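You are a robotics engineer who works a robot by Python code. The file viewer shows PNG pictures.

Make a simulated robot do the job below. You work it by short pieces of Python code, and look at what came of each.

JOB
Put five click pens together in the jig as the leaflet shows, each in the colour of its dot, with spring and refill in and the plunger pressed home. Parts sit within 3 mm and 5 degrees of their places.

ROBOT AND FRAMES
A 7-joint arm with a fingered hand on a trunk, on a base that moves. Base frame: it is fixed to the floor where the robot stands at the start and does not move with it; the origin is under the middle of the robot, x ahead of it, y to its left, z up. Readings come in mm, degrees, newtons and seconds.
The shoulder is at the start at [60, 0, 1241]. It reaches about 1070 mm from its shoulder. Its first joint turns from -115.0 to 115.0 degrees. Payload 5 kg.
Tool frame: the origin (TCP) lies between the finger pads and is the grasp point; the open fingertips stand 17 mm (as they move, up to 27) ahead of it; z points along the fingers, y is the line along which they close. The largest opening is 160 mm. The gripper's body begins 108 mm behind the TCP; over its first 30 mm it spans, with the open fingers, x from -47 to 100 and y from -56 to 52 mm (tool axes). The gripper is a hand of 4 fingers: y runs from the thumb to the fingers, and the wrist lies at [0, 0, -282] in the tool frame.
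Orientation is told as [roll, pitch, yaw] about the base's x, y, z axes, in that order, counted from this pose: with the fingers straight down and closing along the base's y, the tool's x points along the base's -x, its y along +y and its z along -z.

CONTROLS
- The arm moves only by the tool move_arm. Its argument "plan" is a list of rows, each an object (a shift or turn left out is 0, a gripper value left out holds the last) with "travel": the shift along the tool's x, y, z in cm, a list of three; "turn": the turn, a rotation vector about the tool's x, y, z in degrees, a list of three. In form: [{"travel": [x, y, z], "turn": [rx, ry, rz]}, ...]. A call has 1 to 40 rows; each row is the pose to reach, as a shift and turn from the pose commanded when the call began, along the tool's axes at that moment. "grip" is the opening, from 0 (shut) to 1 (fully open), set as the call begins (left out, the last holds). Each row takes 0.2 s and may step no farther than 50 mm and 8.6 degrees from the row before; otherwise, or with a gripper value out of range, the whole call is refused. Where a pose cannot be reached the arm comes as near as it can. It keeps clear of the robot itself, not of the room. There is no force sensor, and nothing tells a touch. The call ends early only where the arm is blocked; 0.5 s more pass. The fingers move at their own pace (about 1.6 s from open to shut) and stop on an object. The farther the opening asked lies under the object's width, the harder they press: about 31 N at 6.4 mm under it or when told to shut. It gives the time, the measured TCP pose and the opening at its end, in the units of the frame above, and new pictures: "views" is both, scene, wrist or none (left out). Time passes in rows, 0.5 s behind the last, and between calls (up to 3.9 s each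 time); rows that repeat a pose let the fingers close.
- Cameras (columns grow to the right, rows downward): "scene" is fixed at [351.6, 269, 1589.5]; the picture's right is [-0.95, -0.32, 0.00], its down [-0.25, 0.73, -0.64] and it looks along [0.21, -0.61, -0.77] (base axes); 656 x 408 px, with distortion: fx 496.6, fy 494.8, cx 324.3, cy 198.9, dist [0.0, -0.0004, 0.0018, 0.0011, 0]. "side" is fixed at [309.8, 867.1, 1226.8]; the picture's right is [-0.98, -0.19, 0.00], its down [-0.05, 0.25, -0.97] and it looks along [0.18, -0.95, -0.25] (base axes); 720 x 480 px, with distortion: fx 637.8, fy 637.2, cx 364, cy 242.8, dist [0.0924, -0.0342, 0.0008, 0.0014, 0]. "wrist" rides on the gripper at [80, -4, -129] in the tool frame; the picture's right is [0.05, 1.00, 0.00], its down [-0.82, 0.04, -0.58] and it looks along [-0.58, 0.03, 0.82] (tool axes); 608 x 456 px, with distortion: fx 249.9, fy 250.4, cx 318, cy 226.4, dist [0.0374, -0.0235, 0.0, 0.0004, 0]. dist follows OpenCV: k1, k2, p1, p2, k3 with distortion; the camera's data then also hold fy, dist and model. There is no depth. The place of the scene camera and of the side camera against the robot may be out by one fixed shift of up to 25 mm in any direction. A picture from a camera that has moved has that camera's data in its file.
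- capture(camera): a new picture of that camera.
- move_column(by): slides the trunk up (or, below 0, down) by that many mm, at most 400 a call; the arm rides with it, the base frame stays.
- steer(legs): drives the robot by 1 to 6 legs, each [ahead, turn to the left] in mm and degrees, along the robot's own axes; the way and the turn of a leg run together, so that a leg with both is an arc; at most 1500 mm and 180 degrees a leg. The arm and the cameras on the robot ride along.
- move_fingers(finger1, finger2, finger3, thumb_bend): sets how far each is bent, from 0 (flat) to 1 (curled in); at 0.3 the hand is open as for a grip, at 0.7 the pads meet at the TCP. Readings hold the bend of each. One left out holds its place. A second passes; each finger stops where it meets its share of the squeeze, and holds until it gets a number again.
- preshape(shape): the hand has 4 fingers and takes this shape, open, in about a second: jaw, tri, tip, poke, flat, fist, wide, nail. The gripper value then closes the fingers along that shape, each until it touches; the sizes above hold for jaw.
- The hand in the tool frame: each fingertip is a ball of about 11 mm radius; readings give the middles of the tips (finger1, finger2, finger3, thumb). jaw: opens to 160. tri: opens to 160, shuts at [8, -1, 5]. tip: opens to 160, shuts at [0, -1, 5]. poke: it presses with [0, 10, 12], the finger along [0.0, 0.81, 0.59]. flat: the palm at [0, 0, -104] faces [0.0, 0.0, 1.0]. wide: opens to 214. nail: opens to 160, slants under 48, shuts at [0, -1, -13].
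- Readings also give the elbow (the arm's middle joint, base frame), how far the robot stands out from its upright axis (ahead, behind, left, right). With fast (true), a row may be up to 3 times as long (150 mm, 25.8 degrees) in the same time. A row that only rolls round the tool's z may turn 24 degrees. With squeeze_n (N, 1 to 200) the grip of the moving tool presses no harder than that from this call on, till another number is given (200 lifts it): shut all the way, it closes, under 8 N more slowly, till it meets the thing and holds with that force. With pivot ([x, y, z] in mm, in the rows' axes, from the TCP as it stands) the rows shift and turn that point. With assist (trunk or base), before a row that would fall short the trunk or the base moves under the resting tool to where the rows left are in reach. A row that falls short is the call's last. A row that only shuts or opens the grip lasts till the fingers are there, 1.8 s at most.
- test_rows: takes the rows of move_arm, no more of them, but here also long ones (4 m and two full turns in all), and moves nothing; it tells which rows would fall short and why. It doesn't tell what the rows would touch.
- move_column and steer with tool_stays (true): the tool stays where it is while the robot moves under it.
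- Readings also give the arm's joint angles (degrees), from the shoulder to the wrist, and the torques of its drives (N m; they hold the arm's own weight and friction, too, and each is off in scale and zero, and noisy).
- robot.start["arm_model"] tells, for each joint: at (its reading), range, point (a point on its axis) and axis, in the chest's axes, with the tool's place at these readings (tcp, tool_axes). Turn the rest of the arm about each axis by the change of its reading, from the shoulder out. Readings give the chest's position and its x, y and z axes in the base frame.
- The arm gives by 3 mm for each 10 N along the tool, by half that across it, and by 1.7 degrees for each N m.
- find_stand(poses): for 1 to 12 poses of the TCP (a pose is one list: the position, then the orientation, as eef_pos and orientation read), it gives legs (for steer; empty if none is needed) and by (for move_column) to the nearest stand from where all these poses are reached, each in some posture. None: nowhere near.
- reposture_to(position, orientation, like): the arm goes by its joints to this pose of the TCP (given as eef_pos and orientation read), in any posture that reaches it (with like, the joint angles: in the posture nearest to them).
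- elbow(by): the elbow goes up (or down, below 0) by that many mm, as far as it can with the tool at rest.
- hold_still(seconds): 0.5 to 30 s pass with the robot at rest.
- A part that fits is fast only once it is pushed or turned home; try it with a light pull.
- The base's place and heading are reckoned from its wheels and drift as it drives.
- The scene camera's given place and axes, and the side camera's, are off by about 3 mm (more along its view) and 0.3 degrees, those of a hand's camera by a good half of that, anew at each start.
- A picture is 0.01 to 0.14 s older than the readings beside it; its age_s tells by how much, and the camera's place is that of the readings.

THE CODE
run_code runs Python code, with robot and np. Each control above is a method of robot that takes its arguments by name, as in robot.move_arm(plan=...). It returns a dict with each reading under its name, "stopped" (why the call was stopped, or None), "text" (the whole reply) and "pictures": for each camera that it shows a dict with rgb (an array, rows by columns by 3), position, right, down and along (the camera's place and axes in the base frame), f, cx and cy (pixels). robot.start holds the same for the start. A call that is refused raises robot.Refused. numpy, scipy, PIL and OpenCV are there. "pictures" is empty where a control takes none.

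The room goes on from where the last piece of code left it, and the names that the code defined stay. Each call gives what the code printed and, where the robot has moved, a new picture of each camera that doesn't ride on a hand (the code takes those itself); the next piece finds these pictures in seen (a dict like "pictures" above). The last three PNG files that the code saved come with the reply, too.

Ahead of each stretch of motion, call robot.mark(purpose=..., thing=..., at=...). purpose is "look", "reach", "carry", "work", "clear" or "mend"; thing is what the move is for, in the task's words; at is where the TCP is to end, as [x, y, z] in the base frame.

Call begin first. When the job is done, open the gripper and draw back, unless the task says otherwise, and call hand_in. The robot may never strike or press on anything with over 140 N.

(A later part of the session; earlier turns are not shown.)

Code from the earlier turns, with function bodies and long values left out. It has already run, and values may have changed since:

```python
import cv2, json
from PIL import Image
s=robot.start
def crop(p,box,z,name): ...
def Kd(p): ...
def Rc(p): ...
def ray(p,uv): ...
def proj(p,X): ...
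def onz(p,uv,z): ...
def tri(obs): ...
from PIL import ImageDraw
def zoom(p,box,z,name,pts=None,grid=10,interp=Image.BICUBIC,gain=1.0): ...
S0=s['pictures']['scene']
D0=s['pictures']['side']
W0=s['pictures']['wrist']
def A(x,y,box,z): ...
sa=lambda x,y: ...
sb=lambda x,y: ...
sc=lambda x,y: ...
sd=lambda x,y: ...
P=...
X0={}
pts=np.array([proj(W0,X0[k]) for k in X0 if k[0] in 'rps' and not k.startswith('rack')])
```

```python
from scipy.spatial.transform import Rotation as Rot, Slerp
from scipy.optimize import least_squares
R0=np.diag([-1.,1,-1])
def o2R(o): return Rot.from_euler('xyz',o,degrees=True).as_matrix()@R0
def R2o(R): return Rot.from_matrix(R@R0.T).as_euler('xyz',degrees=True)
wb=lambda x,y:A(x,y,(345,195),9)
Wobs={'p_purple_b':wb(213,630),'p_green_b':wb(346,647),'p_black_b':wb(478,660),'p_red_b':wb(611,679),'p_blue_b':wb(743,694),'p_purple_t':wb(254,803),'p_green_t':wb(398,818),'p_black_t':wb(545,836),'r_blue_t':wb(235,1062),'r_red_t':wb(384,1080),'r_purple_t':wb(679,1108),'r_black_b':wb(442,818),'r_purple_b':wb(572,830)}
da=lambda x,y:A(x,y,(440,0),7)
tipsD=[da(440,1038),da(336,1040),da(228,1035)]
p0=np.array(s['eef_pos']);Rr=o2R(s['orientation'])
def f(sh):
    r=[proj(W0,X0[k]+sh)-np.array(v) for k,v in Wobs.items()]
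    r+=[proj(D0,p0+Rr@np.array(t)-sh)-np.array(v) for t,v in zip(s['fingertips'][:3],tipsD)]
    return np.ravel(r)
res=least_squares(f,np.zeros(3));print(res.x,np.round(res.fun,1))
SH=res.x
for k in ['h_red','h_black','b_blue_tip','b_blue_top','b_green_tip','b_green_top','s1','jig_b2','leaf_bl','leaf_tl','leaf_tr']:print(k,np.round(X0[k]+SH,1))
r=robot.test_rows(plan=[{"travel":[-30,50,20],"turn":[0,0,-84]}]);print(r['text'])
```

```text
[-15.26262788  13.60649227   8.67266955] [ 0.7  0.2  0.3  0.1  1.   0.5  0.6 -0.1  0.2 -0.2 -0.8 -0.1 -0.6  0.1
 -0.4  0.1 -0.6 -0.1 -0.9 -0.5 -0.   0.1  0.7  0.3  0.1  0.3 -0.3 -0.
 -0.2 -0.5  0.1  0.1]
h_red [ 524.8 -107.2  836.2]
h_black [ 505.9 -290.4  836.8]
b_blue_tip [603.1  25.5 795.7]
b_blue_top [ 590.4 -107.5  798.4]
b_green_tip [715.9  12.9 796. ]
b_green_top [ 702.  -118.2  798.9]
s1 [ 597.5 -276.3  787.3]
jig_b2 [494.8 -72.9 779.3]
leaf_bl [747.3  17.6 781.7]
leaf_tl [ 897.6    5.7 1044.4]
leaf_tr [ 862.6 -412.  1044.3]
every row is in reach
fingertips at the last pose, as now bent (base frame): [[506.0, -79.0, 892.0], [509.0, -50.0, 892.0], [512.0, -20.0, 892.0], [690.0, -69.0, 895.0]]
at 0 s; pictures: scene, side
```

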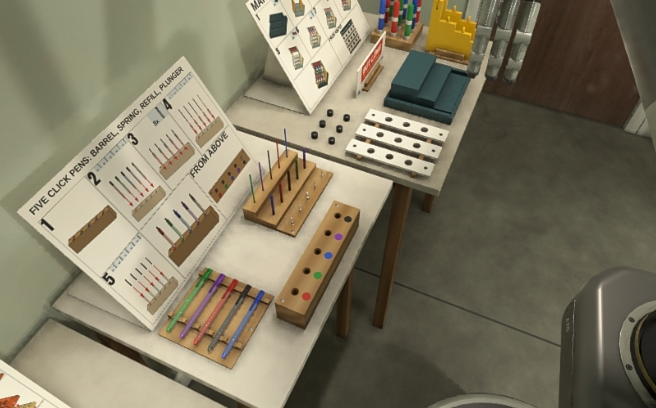

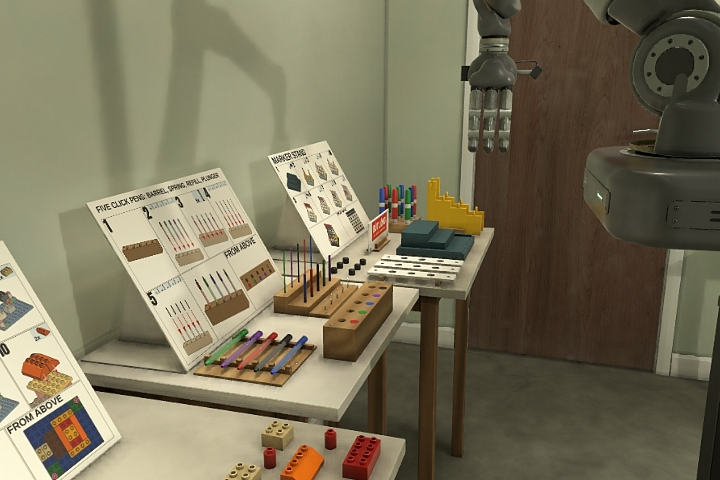

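```python
CMD={'p':np.array([300.,-559.6,1100.]),'R':o2R([0,0,0])}
LOG=[]   # every reply with pictures
def keep(r,tag):
    e={k:v for k,v in r.items() if k not in('text',)}; e['tag']=tag; e['cmd']=(CMD['p'].copy(),CMD['R'].copy()); LOG.append(e); return e
def rows_from(poses):
    p0,Rr=CMD['p'],CMD['R']
    return [{"travel":[float(x) for x in Rr.T@(p-p0)/10],"turn":[float(x) for x in np.degrees(Rot.from_matrix(Rr.T@R).as_rotvec())]} for p,R in poses]
def ang(Ra,Rb): return np.degrees(np.linalg.norm(Rot.from_matrix(Ra.T@Rb).as_rotvec()))
def path(way,start=None,v=42.,w=7.5,blend=0.0,ease=True):
    """way: list of (p,R[,vmax]); returns poses on a flowing path with eased ends"""
    cur=start or (CMD['p'],CMD['R'])
    pts=[(np.array(cur[0],float),cur[1])]; T=[0.]
    for q in way:
        p,R=np.array(q[0],float),q[1]; vv=q[2] if len(q)>2 else v
        d=max(np.linalg.norm(p-pts[-1][0])/vv,ang(pts[-1][1],R)/w,1e-3)
        pts.append((p,R));T.append(T[-1]+d)
    T=np.array(T);tot=T[-1]
    sl=Slerp(T,Rot.from_matrix([q[1] for q in pts]));PP=np.array([q[0] for q in pts])
    if ease and tot>2:
        n=int(np.ceil(tot+1.0)); st=np.ones(n); st[0]=st[-1]=0.5
    else:
        n=max(1,int(np.ceil(tot-1e-6))); st=np.ones(n)
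    ts=np.minimum(np.cumsum(st)/st.sum()*tot,tot)
    return [(np.array([np.interp(t,T,PP[:,i]) for i in range(3)]),sl([t]).as_matrix()[0]) for t in ts]
def brief(r):
    print('t',r.get('time'),'pos',r['eef_pos'],'ori',r['orientation'],'w',r['gripper_width'],'stop',r['stopped'],'| cmd',np.round(CMD['p'],1),'dR %.2f'%ang(CMD['R'],o2R(r['orientation'])))
    print('   tips',r['fingertips'],'bend',r['bend'],'q',r['joint angles'])
def run(poses,tag='',**kw):
    r=robot.move_arm(plan=rows_from(poses),**kw)
    CMD['p'],CMD['R']=np.array(poses[-1][0],float),poses[-1][1]
    e=keep(r,tag);brief(r)
    if r['stopped']: print('!!!',r['text'])
    return e
def test(poses):
    r=robot.test_rows(plan=rows_from(poses));print(r['text'].split('\n')[0][:600]);return r
def mark(purpose,thing,at): robot.mark(purpose=purpose,thing=thing,at=[float(round(x,1)) for x in at])
YT=-5.86
Rpick=o2R([0,0,90+YT])
hov=np.array([596.,-55,915])
ps=path([(hov,Rpick)]);print(len(ps));test(ps)
mark('reach','blue barrel',hov)
r=robot.preshape(shape='nail');brief(r);print(r['text'])
e=run(ps,'hover_blue',grip=0.15,views='wrist')
Image.fromarray(e['pictures']['wrist']['rgb']).resize((1216,912),Image.BICUBIC).save('a.png')
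```

```text
16
every row is in reach
t 0.9 pos [299.9, -559.4, 1099.8] ori [0.0, 0.0, 0.1] w 160.5 stop None | cmd [ 300.  -559.6 1100. ] dR 0.10
   tips [[29.8, 121.5, -12.0], [0.6, 90.7, 6.9], [-30.1, 120.2, -11.7], [-0.1, -92.5, 4.0]] bend [0.05, 0.3, 0.05, 0.25] q [35.1, 42.6, -48.1, 86.1, 11.2, 78.4, 158.5]
time: 0.9
eef_pos: [299.9, -559.4, 1099.8]
orientation: [0.0, 0.0, 0.1]
gripper_width: 160.5
shape: nail
bend: [0.05, 0.3, 0.05, 0.25]
fingertips: [[29.8, 121.5, -12.0], [0.6, 90.7, 6.9], [-30.1, 120.2, -11.7], [-0.1, -92.5, 4.0]]
joint angles: [35.1, 42.6, -48.1, 86.1, 11.2, 78.4, 158.5]
joint torques: [0.61, -19.36, -3.26, -13.17, 0.26, 0.11, 0.01]
elbow: [272.5, -184.2, 1507.4]
trunk travel left (down, up): [-850.0, 140.0]
robot x, y, heading: [0.9, -2.4, -0.0]
stands out: [364.0, 302.0, 345.0, 668.0]
chest position: [0.5, 0.7, 1241.4]
chest axes: [[1.0, 0.0, 0.0], [0.0, 1.0, 0.0001], [0.0, -0.0001, 1.0]]
t 4.6 pos [594.0, -52.5, 914.6] ori [-0.2, 0.1, 84.1] w 23.9 stop None | cmd [596. -55. 915.] dR 0.23
   tips [[29.8, 123.2, -12.1], [0.1, 21.6, -12.6], [-30.5, 123.1, -12.8], [-0.4, -24.8, -14.4]] bend [0.02, 0.7, 0.02, 0.54] q [-11.6, 44.1, -21.5, 105.0, 15.1, 41.3, 149.6]
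at 5 s; pictures: scene, side, a.png
```

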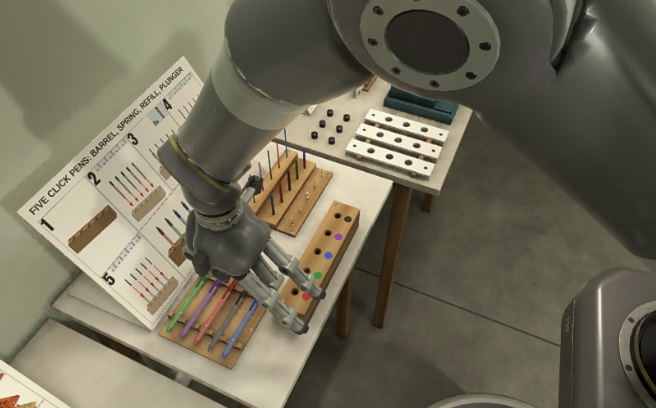

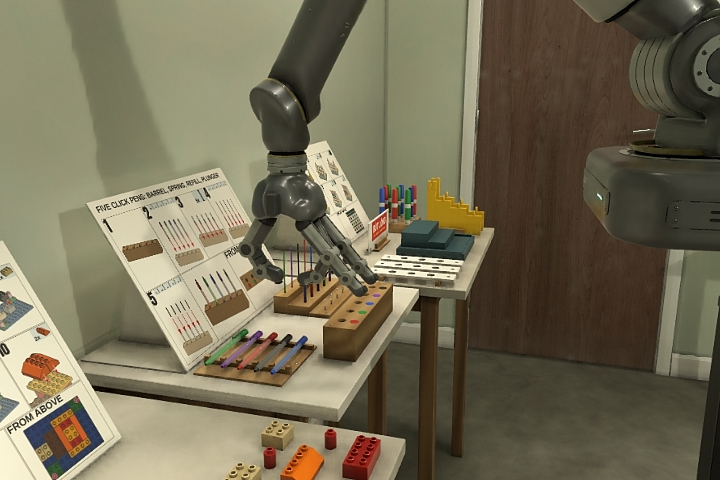

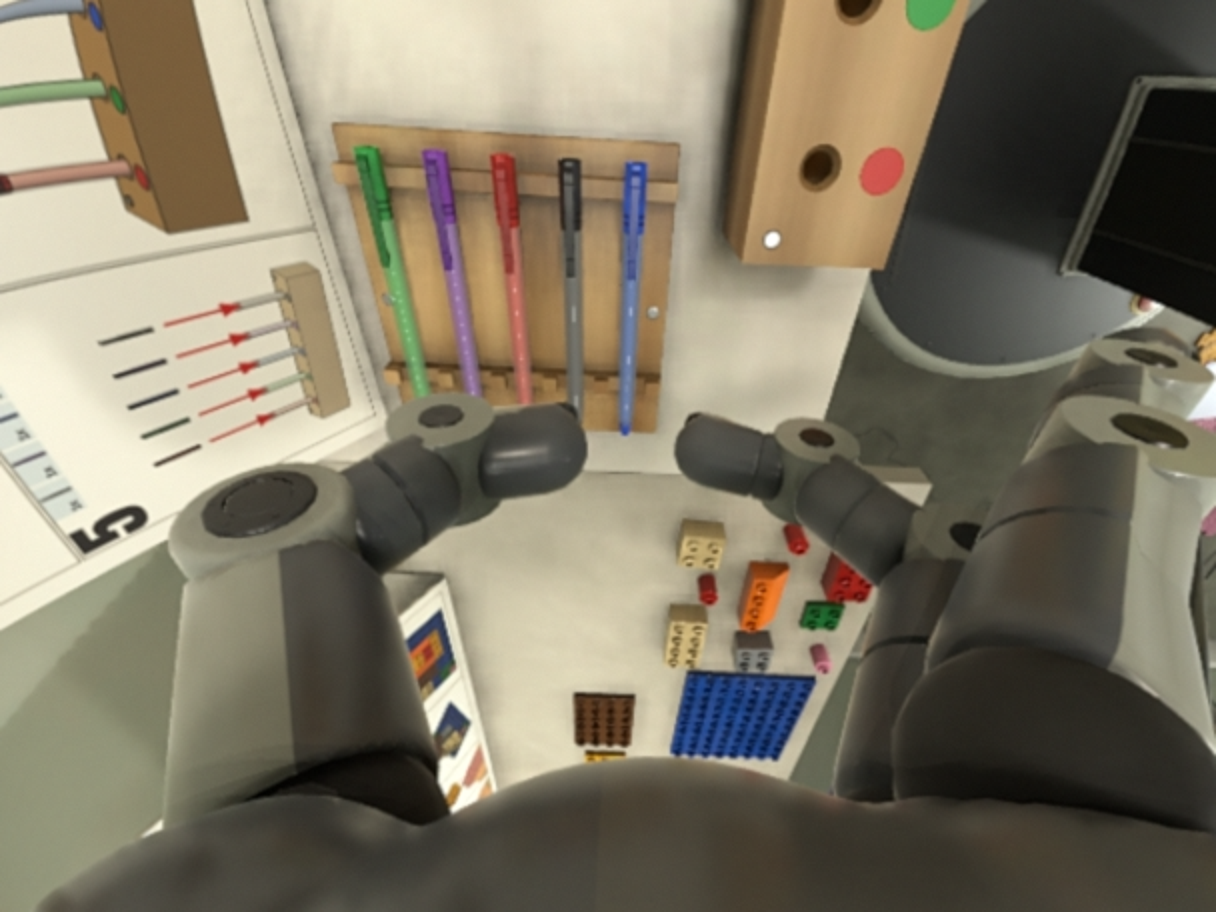

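```python
r=robot.capture(camera='wrist');print(r['text']);print(r.keys())
W1=r['pictures']['wrist'];print({k:v for k,v in W1.items() if k!='rgb'})
print({k:v for k,v in e['pictures']['wrist'].items() if k!='rgb'})
S1=seen['scene'];D1=seen['side']
zoom(D1,(230,150,390,320),8,'a.png',gain=1.5)
zoom(W1,(180,170,450,290),5,'b.png',gain=1.6)
zoom(W1,(155,50,355,230),7,'c.png')
```

```text
taken
dict_keys(['stopped', 'text', 'taken', 'pictures'])
{'position': array([ 589.1, -131.5, 1043.7]), 'right': array([-0.9987,  0.0504, -0.0036]), 'down': array([0.0392, 0.8162, 0.5765]), 'along': array([ 0.0321,  0.5756, -0.8171]), 'f': 249.9, 'cx': 318.0, 'cy': 226.4, 'fy': 250.4, 'dist': array([ 0.0374, -0.0235,  0.    ,  0.0004,  0.    ]), 'model': 'radial', 'age_s': 0.021}
{'position': array([ 589.1, -131.5, 1043.7]), 'right': array([-0.9987,  0.0504, -0.0036]), 'down': array([0.0392, 0.8162, 0.5765]), 'along': array([ 0.0321,  0.5756, -0.8171]), 'f': 249.9, 'cx': 318.0, 'cy': 226.4, 'fy': 250.4, 'dist': array([ 0.0374, -0.0235,  0.    ,  0.0004,  0.    ]), 'model': 'radial', 'age_s': 0.021}
at 5 s; pictures: a.png, b.png, c.png
```

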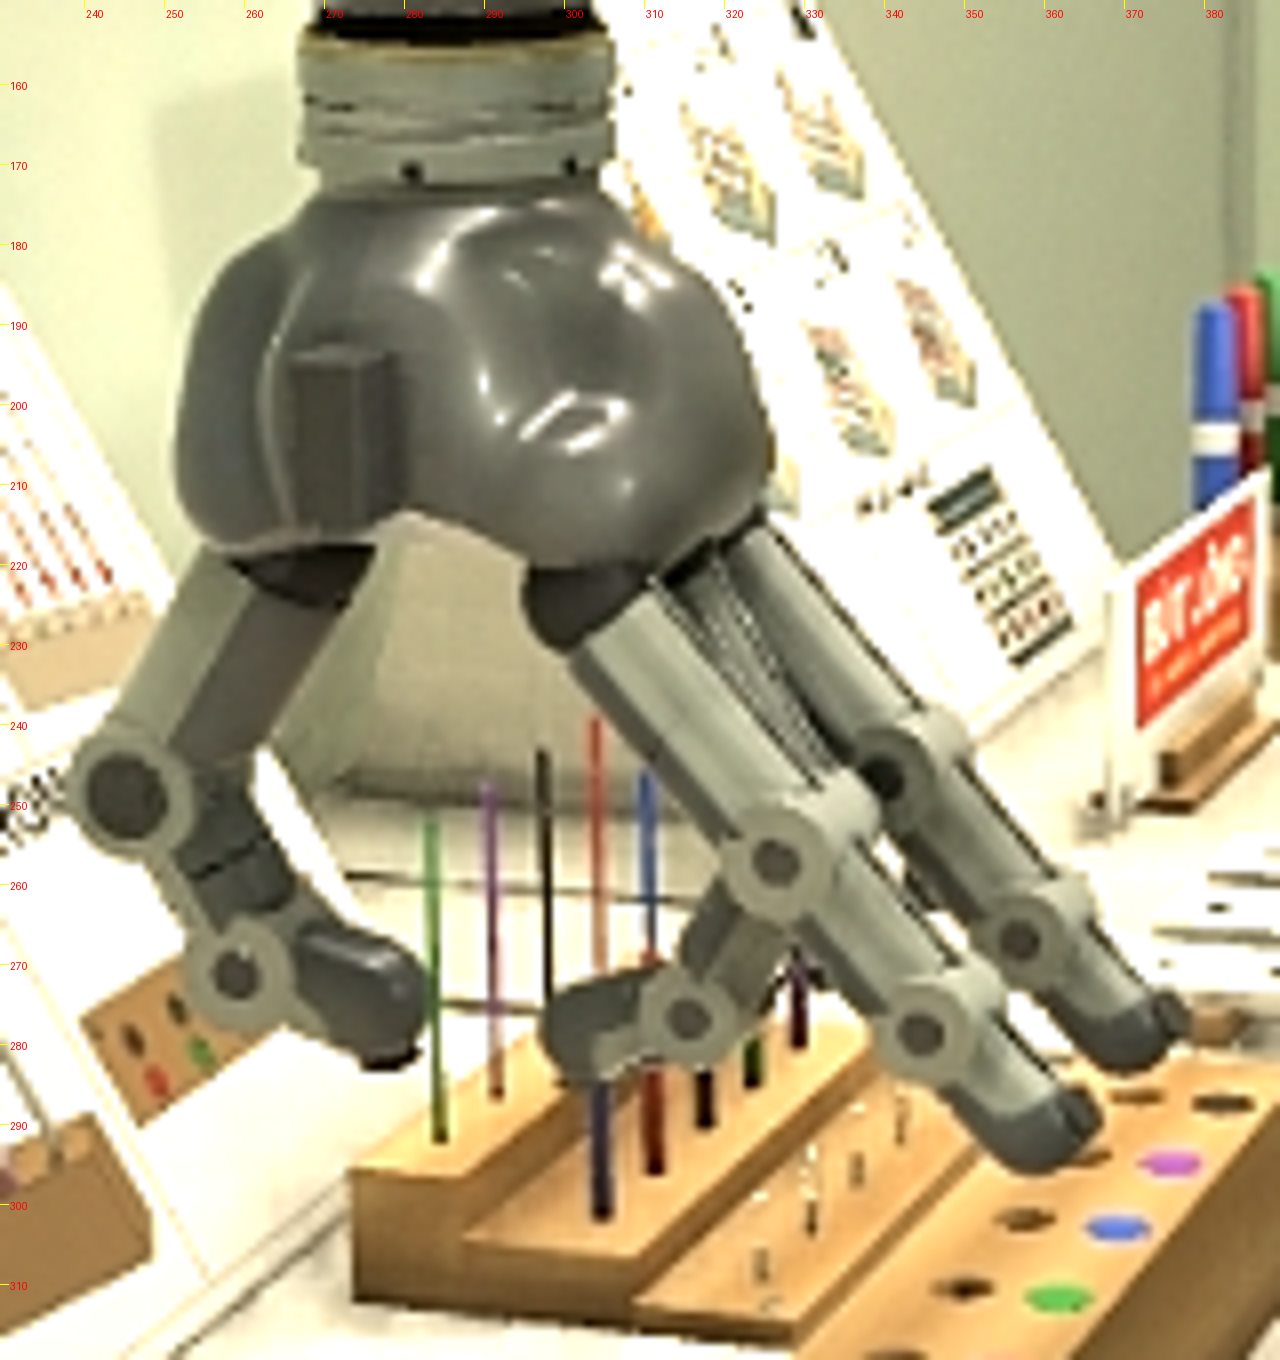

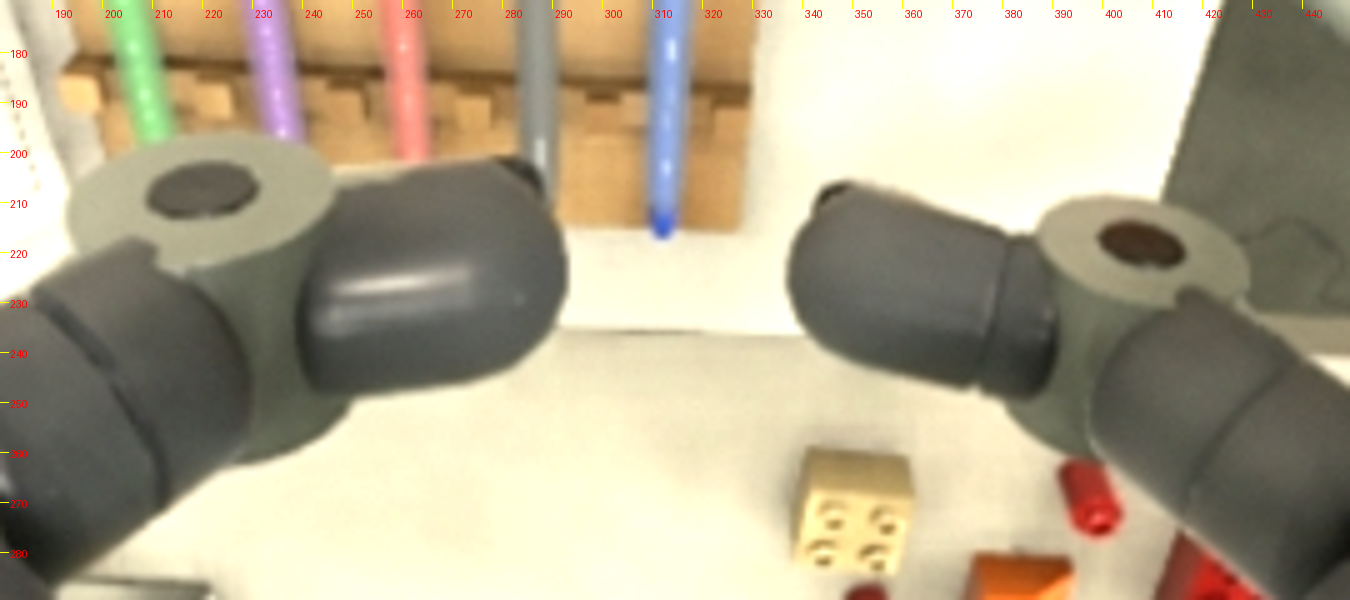

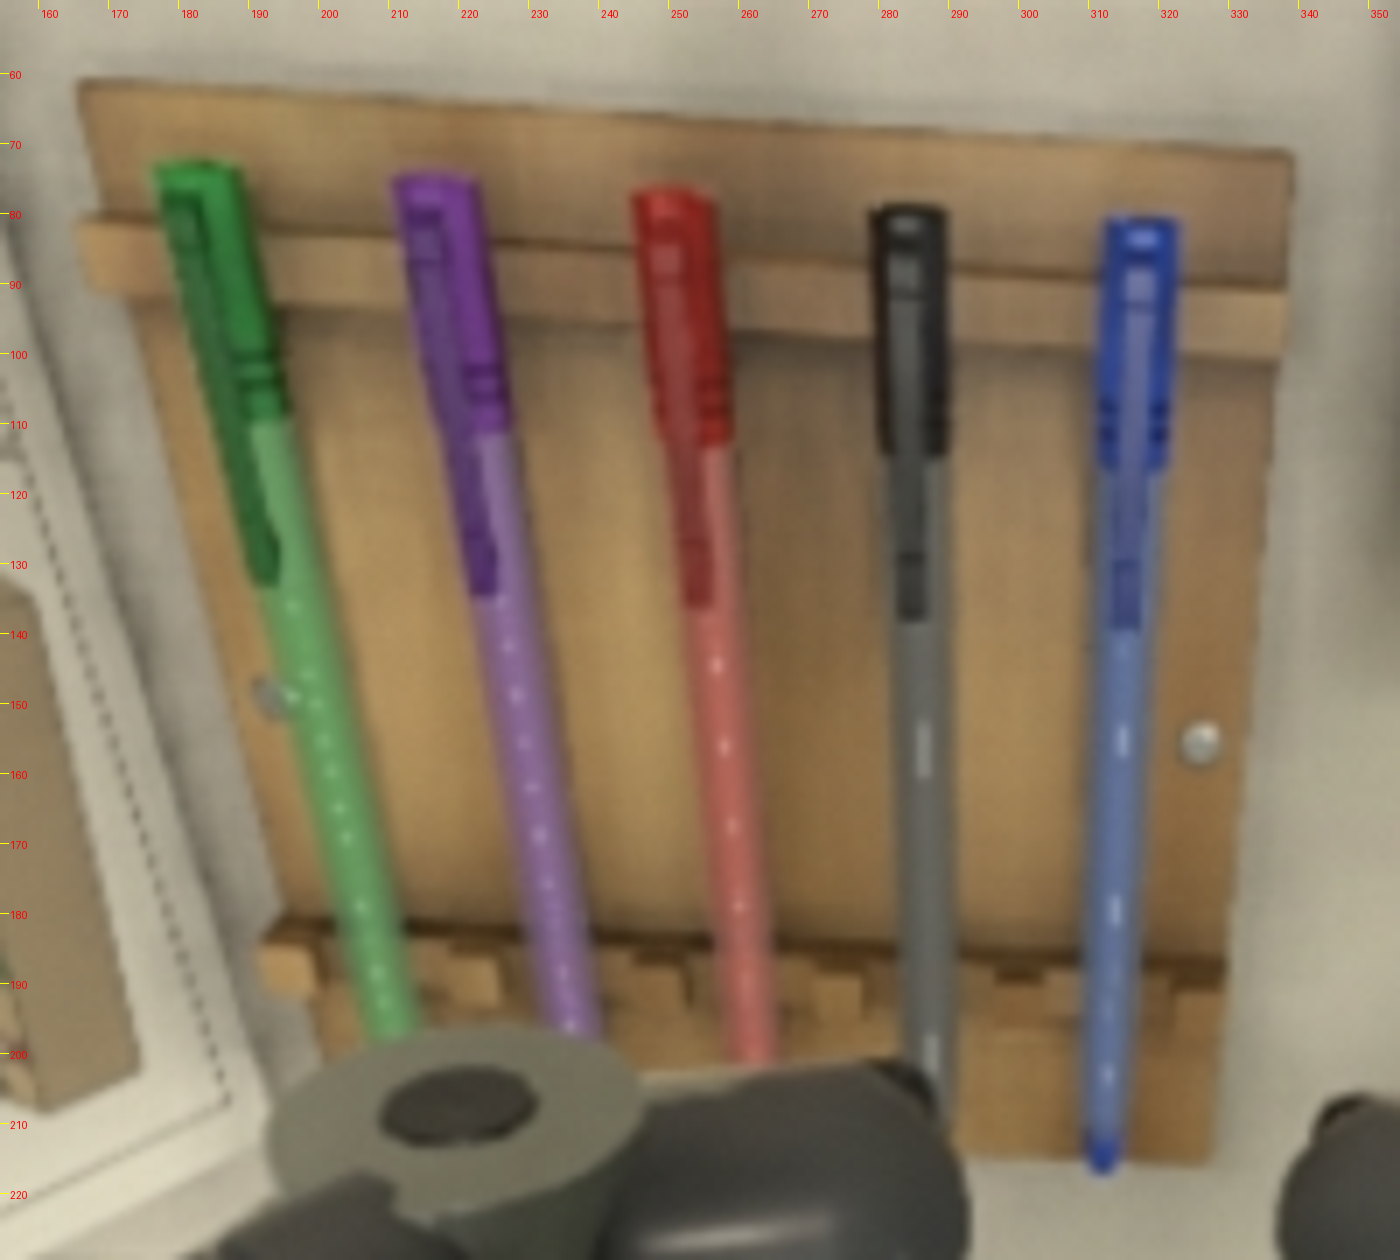

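```python
print({k:v for k,v in e.items() if k not in('pictures','cmd')})
def TR(e): return np.array(e['eef_pos'],float),o2R(e['orientation'])
def camtool(e,p):
    t,R=TR(e); q=dict(p); q['position']=R.T@(np.array(p['position'])-t)
    for k in('right','down','along'): q[k]=R.T@np.array(p[k])
    return q
def shifted(p,sh=None):
    q=dict(p);q['position']=np.array(p['position'])+(SH if sh is None else sh);return q
for ee,pp in((s,W0),(e,W1)):
    q=camtool(ee,pp);print(np.round(q['position'],2),np.round([q['right'],q['down'],q['along']],4).tolist())
def onx(p,uv,x):
    o,v=ray(p,uv); return o+v*(x-o[0])/v[0]
Dt=camtool(e,shifted(D1));Wt=camtool(e,W1)
za=lambda x,y:A(x,y,(230,150),8); zb=lambda x,y:A(x,y,(180,170),5)
for n,uv,x in [('th_pip',za(127,797),-14),('th_dip',za(235,975),-13),('th_tip',za(368,1003),0),('th_nail',za(418,1052),0),('th_nail_b',za(385,1070),-3),('f2_dip',za(688,1020),-12),('f2_tip',za(597,1035),0),('f3_pip',za(778,862),-43),('f3_dip',za(921,1033),-42),('f3_tip',za(1035,1118),-30),('f3_nail',za(1098,1120),-30),('f3_mcp',za(578,597),-30),('f1_pip',za(880,778),17),('f1_dip',za(1018,942),18),('f1_tip',za(1125,1018),30),('f1_nail',za(1185,1020),30),('th_mcp',za(305,540),0)]:
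    print(n,np.round(onx(Dt,uv,x),1))
print('wrist')
for n,uv,x in [('th_dip',zb(203,190),13),('f2_dip',zb(1142,245),12),('th_pip',(129.5,251),14),('th_nail',zb(530,165),4),('f2_nail',zb(825,190),4),('f1_pip',(575,215),43),('f1_dip',(575,178),42),('f2_pip',(484,268),13)]:
    print(n,np.round(onx(Wt,uv,x),1))
print(proj(Wt,e['fingertips']))
zc=lambda x,y:A(x,y,(155,50),7)
S1s,D1s=shifted(S0),shifted(D0)
s9=lambda x,y:A(x,y,(150,255),9); d9=lambda x,y:A(x,y,(185,320),9)
for n,obs in {'rack_c3':[(W1,zc(1295,152)),(S1s,s9(1116,370)),(D1s,d9(1187,235))],'rack_c2':[(W1,zc(1210,1163)),(S1s,s9(735,1027)),(D1s,d9(870,590))],
 'screw':[(W1,zc(1200,745)),(S1s,s9(906,665)),(D1s,d9(1003,388))],'blue_tip':[(W1,zc(1101,1168)),(S1s,s9(660,920)),(D1s,d9(782,482))],
 'blue_top':[(W1,zc(1143,222)),(S1s,s9(1012,335)),(D1s,d9(1078,167))],'tooth':[(W1,zc(1198,1012)),(S1s,s9(800,808)),(D1s,d9(930,412))],'rail':[(W1,zc(1285,355)),(S1s,s9(1065,433)),(D1s,d9(1155,238))],
 'h_red':[(W1,(409.7,83.2)),(S1s,P['h_red'][0]),(D1s,P['h_red'][1])],'d_red':[(W1,(440.8,85)),(S1s,P['d_red'][0]),(D1s,P['d_red'][1])]}.items():
    X,r=tri(obs);print(n,np.round(X,1),r)
zoom(W1,(355,0,495,145),8,'a.png')
zoom(S1,(170,190,340,350),7,'b.png',gain=1.4)
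```

```text
{'stopped': None, 'time': 4.6, 'eef_pos': [594.0, -52.5, 914.6], 'orientation': [-0.2, 0.1, 84.1], 'gripper_width': 23.9, 'shape': 'nail', 'bend': [0.02, 0.7, 0.02, 0.54], 'fingertips': [[29.8, 123.2, -12.1], [0.1, 21.6, -12.6], [-30.5, 123.1, -12.8], [-0.4, -24.8, -14.4]], 'joint angles': [-11.6, 44.1, -21.5, 105.0, 15.1, 41.3, 149.6], 'joint torques': [0.42, -19.35, 0.03, -10.26, -0.05, 0.01, 0.09], 'elbow': [351.9, 43.8, 1495.8], "joints allow a turn about the tool's z of": [80.0, -360.0], 'trunk travel left (down, up)': [-850.0, 140.0], 'robot x, y, heading': [0.9, -2.4, -0.0], 'stands out': [685.0, 302.0, 345.0, 345.0], 'chest position': [0.4, 1.0, 1241.4], 'chest axes': [[1.0, 0.0, 0.0], [0.0, 1.0, -0.0001], [0.0, 0.0001, 1.0]], 'tag': 'hover_blue'}
[  81.01   -3.06 -129.1 ] [[0.0487, 0.9989, -0.0001], [-0.8161, 0.0397, -0.5765], [-0.5758, 0.0281, 0.8171]]
[  79.31   -3.7  -128.95] [[0.0525, 0.9986, 0.0002], [-0.8149, 0.0429, -0.5781], [-0.5773, 0.0301, 0.816]]
th_pip [-14.  -72.1 -54.9]
th_dip [-13.  -50.7 -19.5]
th_tip [ -0.  -28.  -11.9]
th_nail [  0.  -17.4  -2.5]
th_nail_b [ -3.  -23.4   0.9]
f2_dip [-12.   45.4 -19. ]
f2_tip [ 0.  21.3 -9.8]
f3_pip [-43.   76.  -62.1]
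f3_dip [-42.  103.4 -31.2]
f3_tip [-30.  121.9 -12.5]
f3_nail [-30.  134.2 -13.4]
f3_mcp [ -30.    31.8 -106.6]
f1_pip [ 17.   75.2 -62.7]
f1_dip [ 18.  103.3 -31.4]
f1_tip [ 30.  121.8 -13.8]
f1_nail [ 30.  134.2 -14.6]
th_mcp [   0.   -38.2 -106.5]
wrist
th_dip [ 13.  -48.5 -22.7]
f2_dip [ 12.   45.1 -23.6]
th_pip [ 14.  -70.3 -57.6]
th_nail [  4.  -19.1   0.6]
f2_nail [ 4.  15.9 -2.1]
f1_pip [ 43.   73.8 -66.2]
f1_dip [ 42.  101.  -35.2]
f2_pip [ 13.   64.1 -58.3]
[[564.57159121 183.12662738]
 [355.378887   223.5203097 ]
 [507.24600835 269.96698476]
 [272.54674362 222.48421093]]
rack_c3 [ 571.5 -113.9  782.6] [array([ 0.6, -0.2]), array([-0.8, -0.2]), array([0.5, 0.2])]
rack_c2 [586.   35.9 782.7] [array([ 0.7, -0.6]), array([-1.2,  0.1]), array([ 0.5, -0.1])]
screw [585.5 -39.7 784.1] [array([ 0.8, -0.5]), array([-1.2, -0. ]), array([0.7, 0.1])]
blue_tip [604.1  26.7 796.5] [array([ 1.1, -0.9]), array([-1.5,  0.2]), array([ 0.6, -0.3])]
blue_top [ 590.9 -108.2  797. ] [array([0.6, 0.5]), array([-0.9, -0.6]), array([0.8, 0.5])]
tooth [587.5  -1.7 797.3] [array([ 0.6, -0.5]), array([-0.7,  0.1]), array([ 0.3, -0.1])]
rail [572.8 -92.8 791.2] [array([ 1.1, -0.7]), array([-0.7,  0. ]), array([0., 0.])]
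h_red [ 524.9 -107.4  836. ] [array([ 0.4, -0.1]), array([-0.7, -0.2]), array([0.6, 0.2])]
d_red [ 503.  -105.1  836.5] [array([ 0.1, -0.1]), array([-0.6, -0.1]), array([0.6, 0.1])]
at 5 s; pictures: a.png, b.png
```

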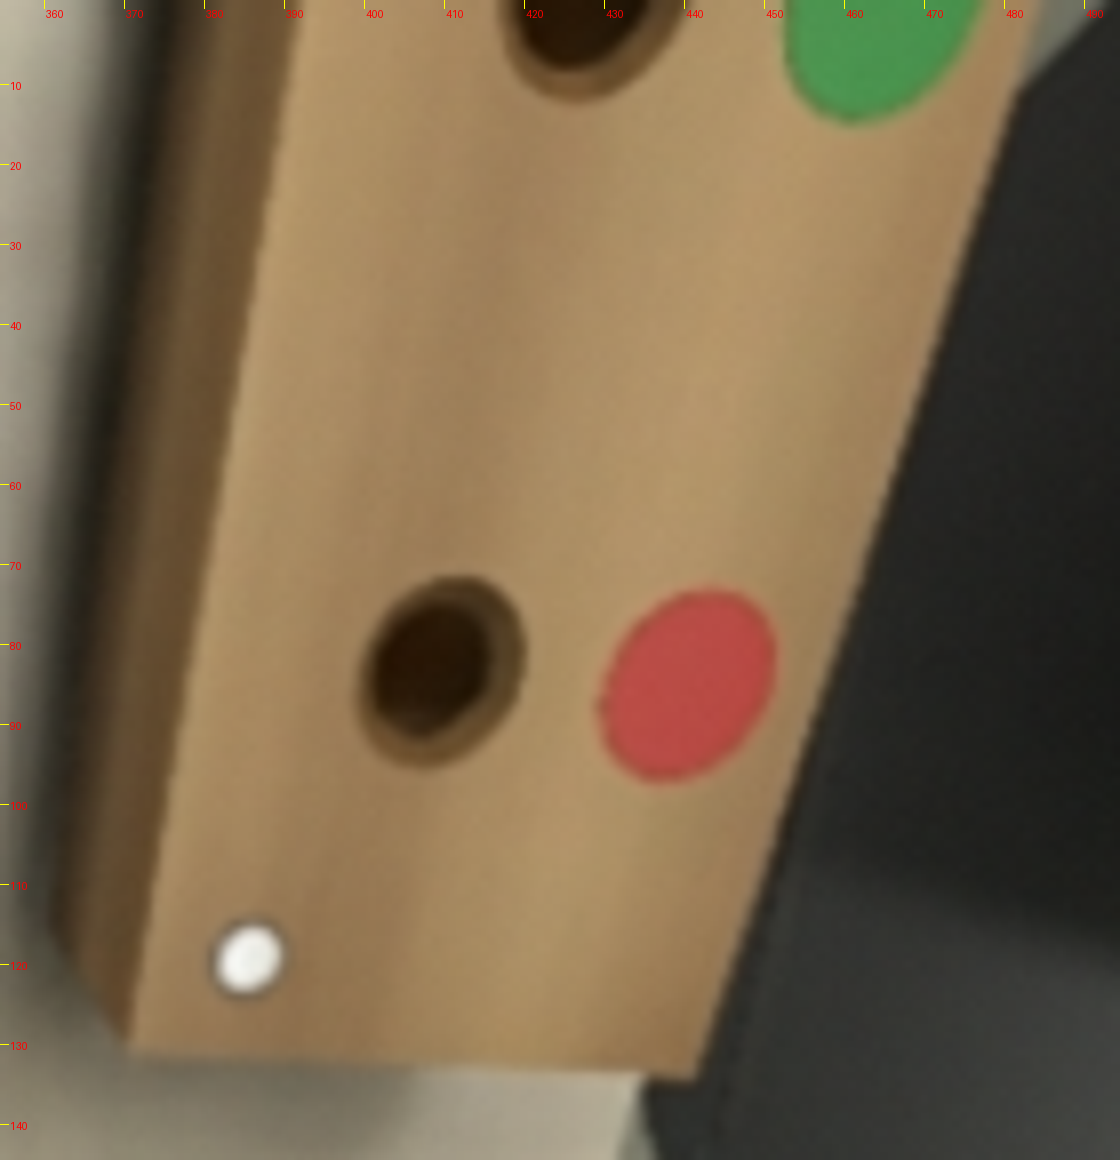

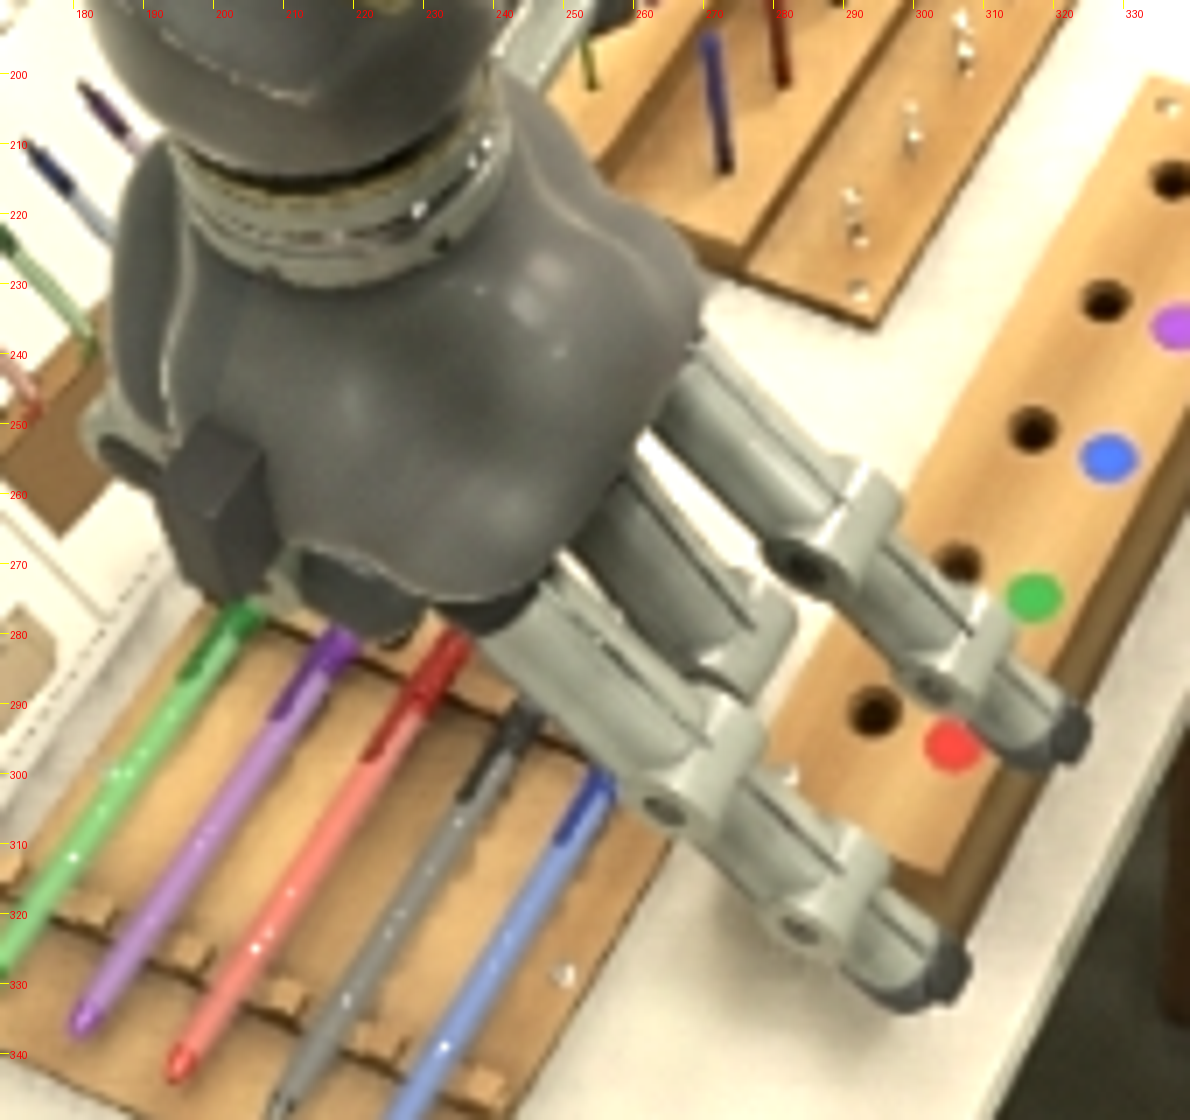

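```python
def fingers(tag='',**kw):
    r=robot.move_fingers(**kw);e=keep(r,tag);brief(r);return e
def snap(e=None,cams=('wrist',)):
    e=e or LOG[-1]
    if not e.get('pictures'): e['pictures']={}
    for c in cams: e['pictures'][c]=robot.capture(camera=c)['pictures'][c]
    return e
def full(p,name,z=2,gain=1): zoom(p,(0,0,p['rgb'].shape[1],p['rgb'].shape[0]),z,name,grid=50,gain=gain)
e2=fingers('pinch',finger1=1.0,finger2=0.655,finger3=1.0,thumb_bend=0.67)
snap(e2,('wrist','side','scene'))
full(e2['pictures']['wrist'],'a.png')
zoom(e2['pictures']['side'],(230,150,390,320),8,'b.png',gain=1.4)
print({k:v for k,v in e2.items() if k not in('pictures','cmd')})
```

```text
t 5.9 pos [593.7, -52.1, 914.3] ori [-0.3, 0.0, 84.1] w 72.7 stop None | cmd [596. -55. 915.] dR 0.30
   tips [[30.7, 69.1, 14.1], [0.4, 11.6, -1.1], [-30.2, 69.2, 14.0], [-0.3, -11.3, -2.9]] bend [0.39, 0.71, 0.39, 0.67] q [-11.5, 44.0, -21.4, 105.2, 15.3, 41.1, 149.6]
{'stopped': None, 'time': 5.9, 'eef_pos': [593.7, -52.1, 914.3], 'orientation': [-0.3, 0.0, 84.1], 'gripper_width': 72.7, 'shape': 'fingers', 'bend': [0.39, 0.71, 0.39, 0.67], 'fingertips': [[30.7, 69.1, 14.1], [0.4, 11.6, -1.1], [-30.2, 69.2, 14.0], [-0.3, -11.3, -2.9]], 'joint angles': [-11.5, 44.0, -21.4, 105.2, 15.3, 41.1, 149.6], 'joint torques': [0.32, -19.49, -1.43, -12.23, 0.12, -0.03, 0.07], 'elbow': [351.9, 43.8, 1495.8], 'trunk travel left (down, up)': [-850.0, 140.0], 'robot x, y, heading': [0.9, -2.4, -0.0], 'stands out': [669.0, 302.0, 345.0, 345.0], 'chest position': [0.5, 1.0, 1241.4], 'chest axes': [[1.0, 0.0, -0.0001], [0.0, 1.0, -0.0001], [0.0001, 0.0001, 1.0]], 'tag': 'pinch'}
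at 6 s; pictures: scene, side, a.png, b.png
```

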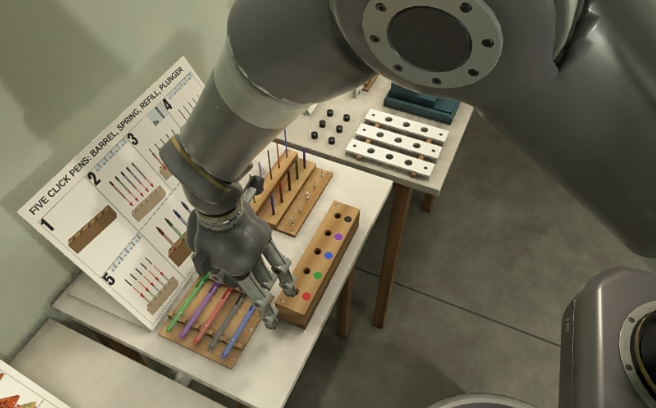

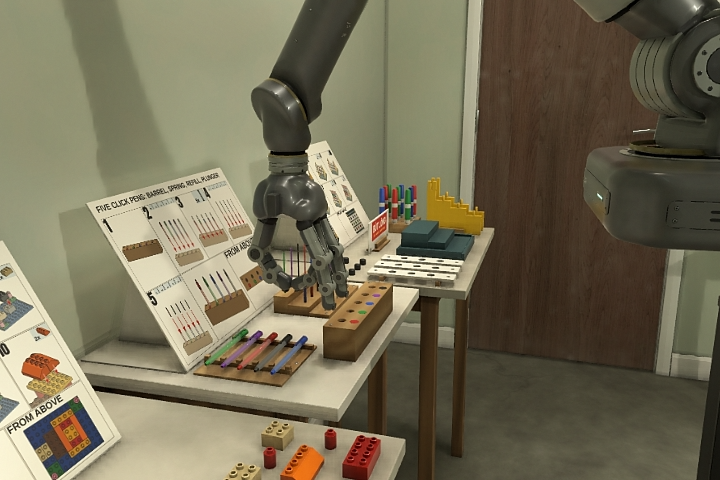

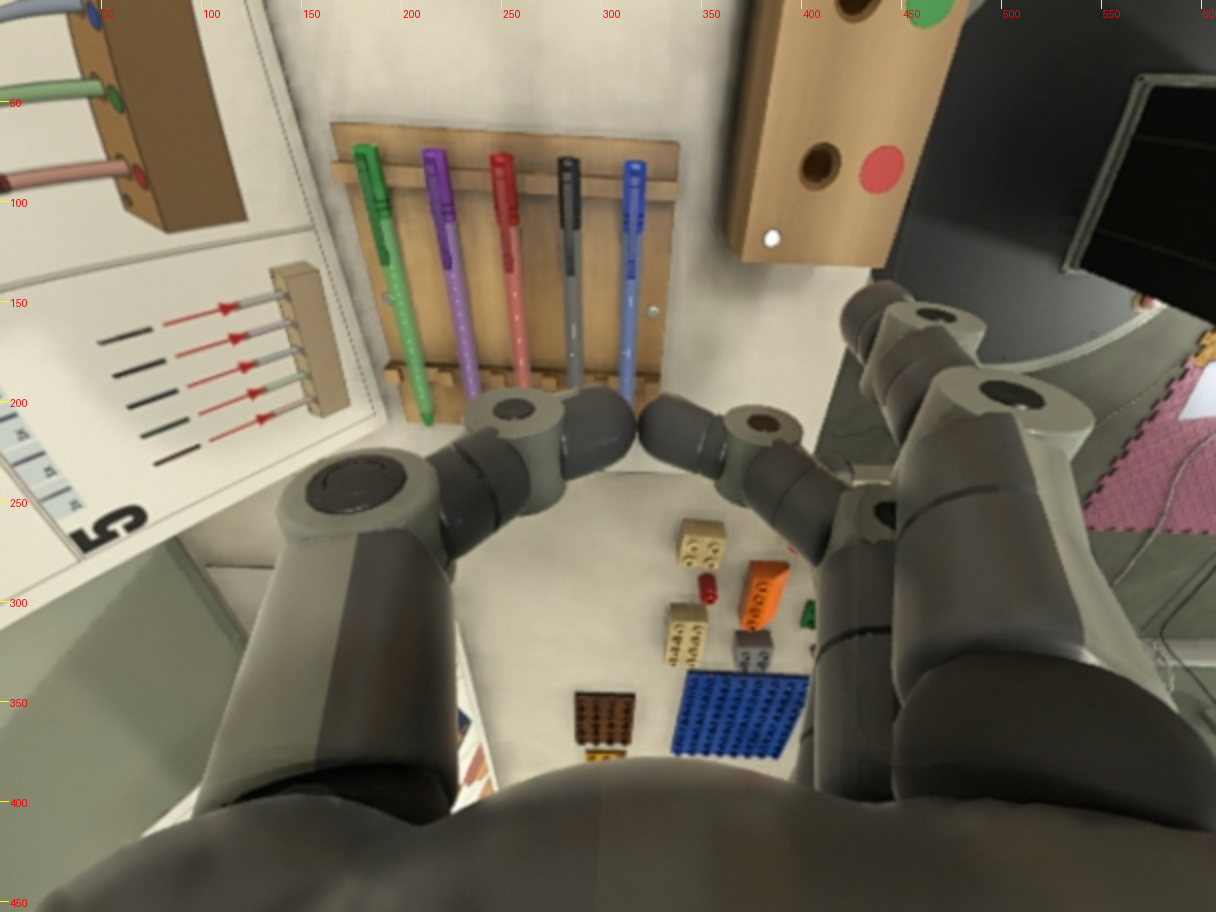

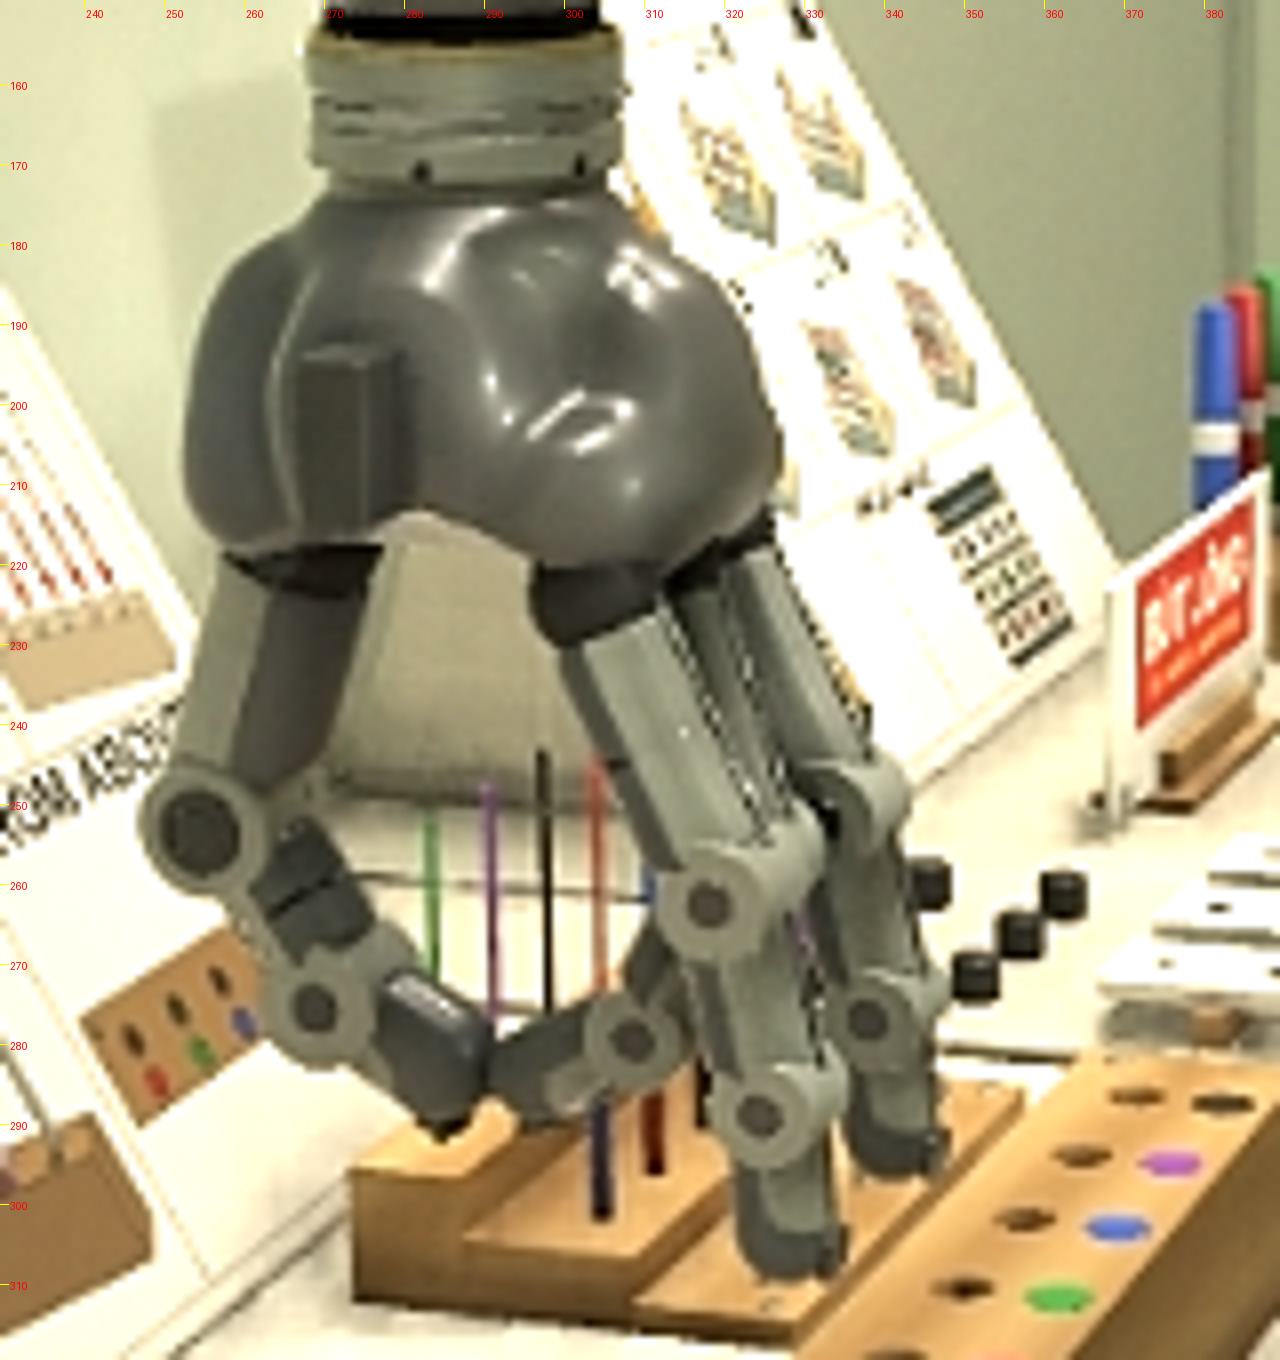

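```python
pw=robot.capture(camera='wrist');print({k:v for k,v in pw.items() if k!='pictures'})
full(pw['pictures']['wrist'],'a.png')
ps_=robot.capture(camera='side')['pictures']['side']
zoom(ps_,(230,150,390,320),6,'b.png',gain=1.4)
r=robot.test_rows(plan=[{"travel":[0,0,0],"turn":[0,0,0]}]);print(r)
```

```text
{'stopped': None, 'text': 'taken', 'taken': ''}
{'stopped': None, 'text': 'every row is in reach\nfingertips at the last pose, as now bent (base frame): [[523.0, -77.0, 900.0], [583.0, -53.0, 915.0], [529.0, -18.0, 900.0], [606.0, -56.0, 916.0]]', 'every row is in reach': '', 'fingertips at the last pose, as now bent (base frame)': [[523.0, -77.0, 900.0], [583.0, -53.0, 915.0], [529.0, -18.0, 900.0], [606.0, -56.0, 916.0]], 'pictures': {}}
at 6 s; pictures: scene, side, a.png, b.png
```

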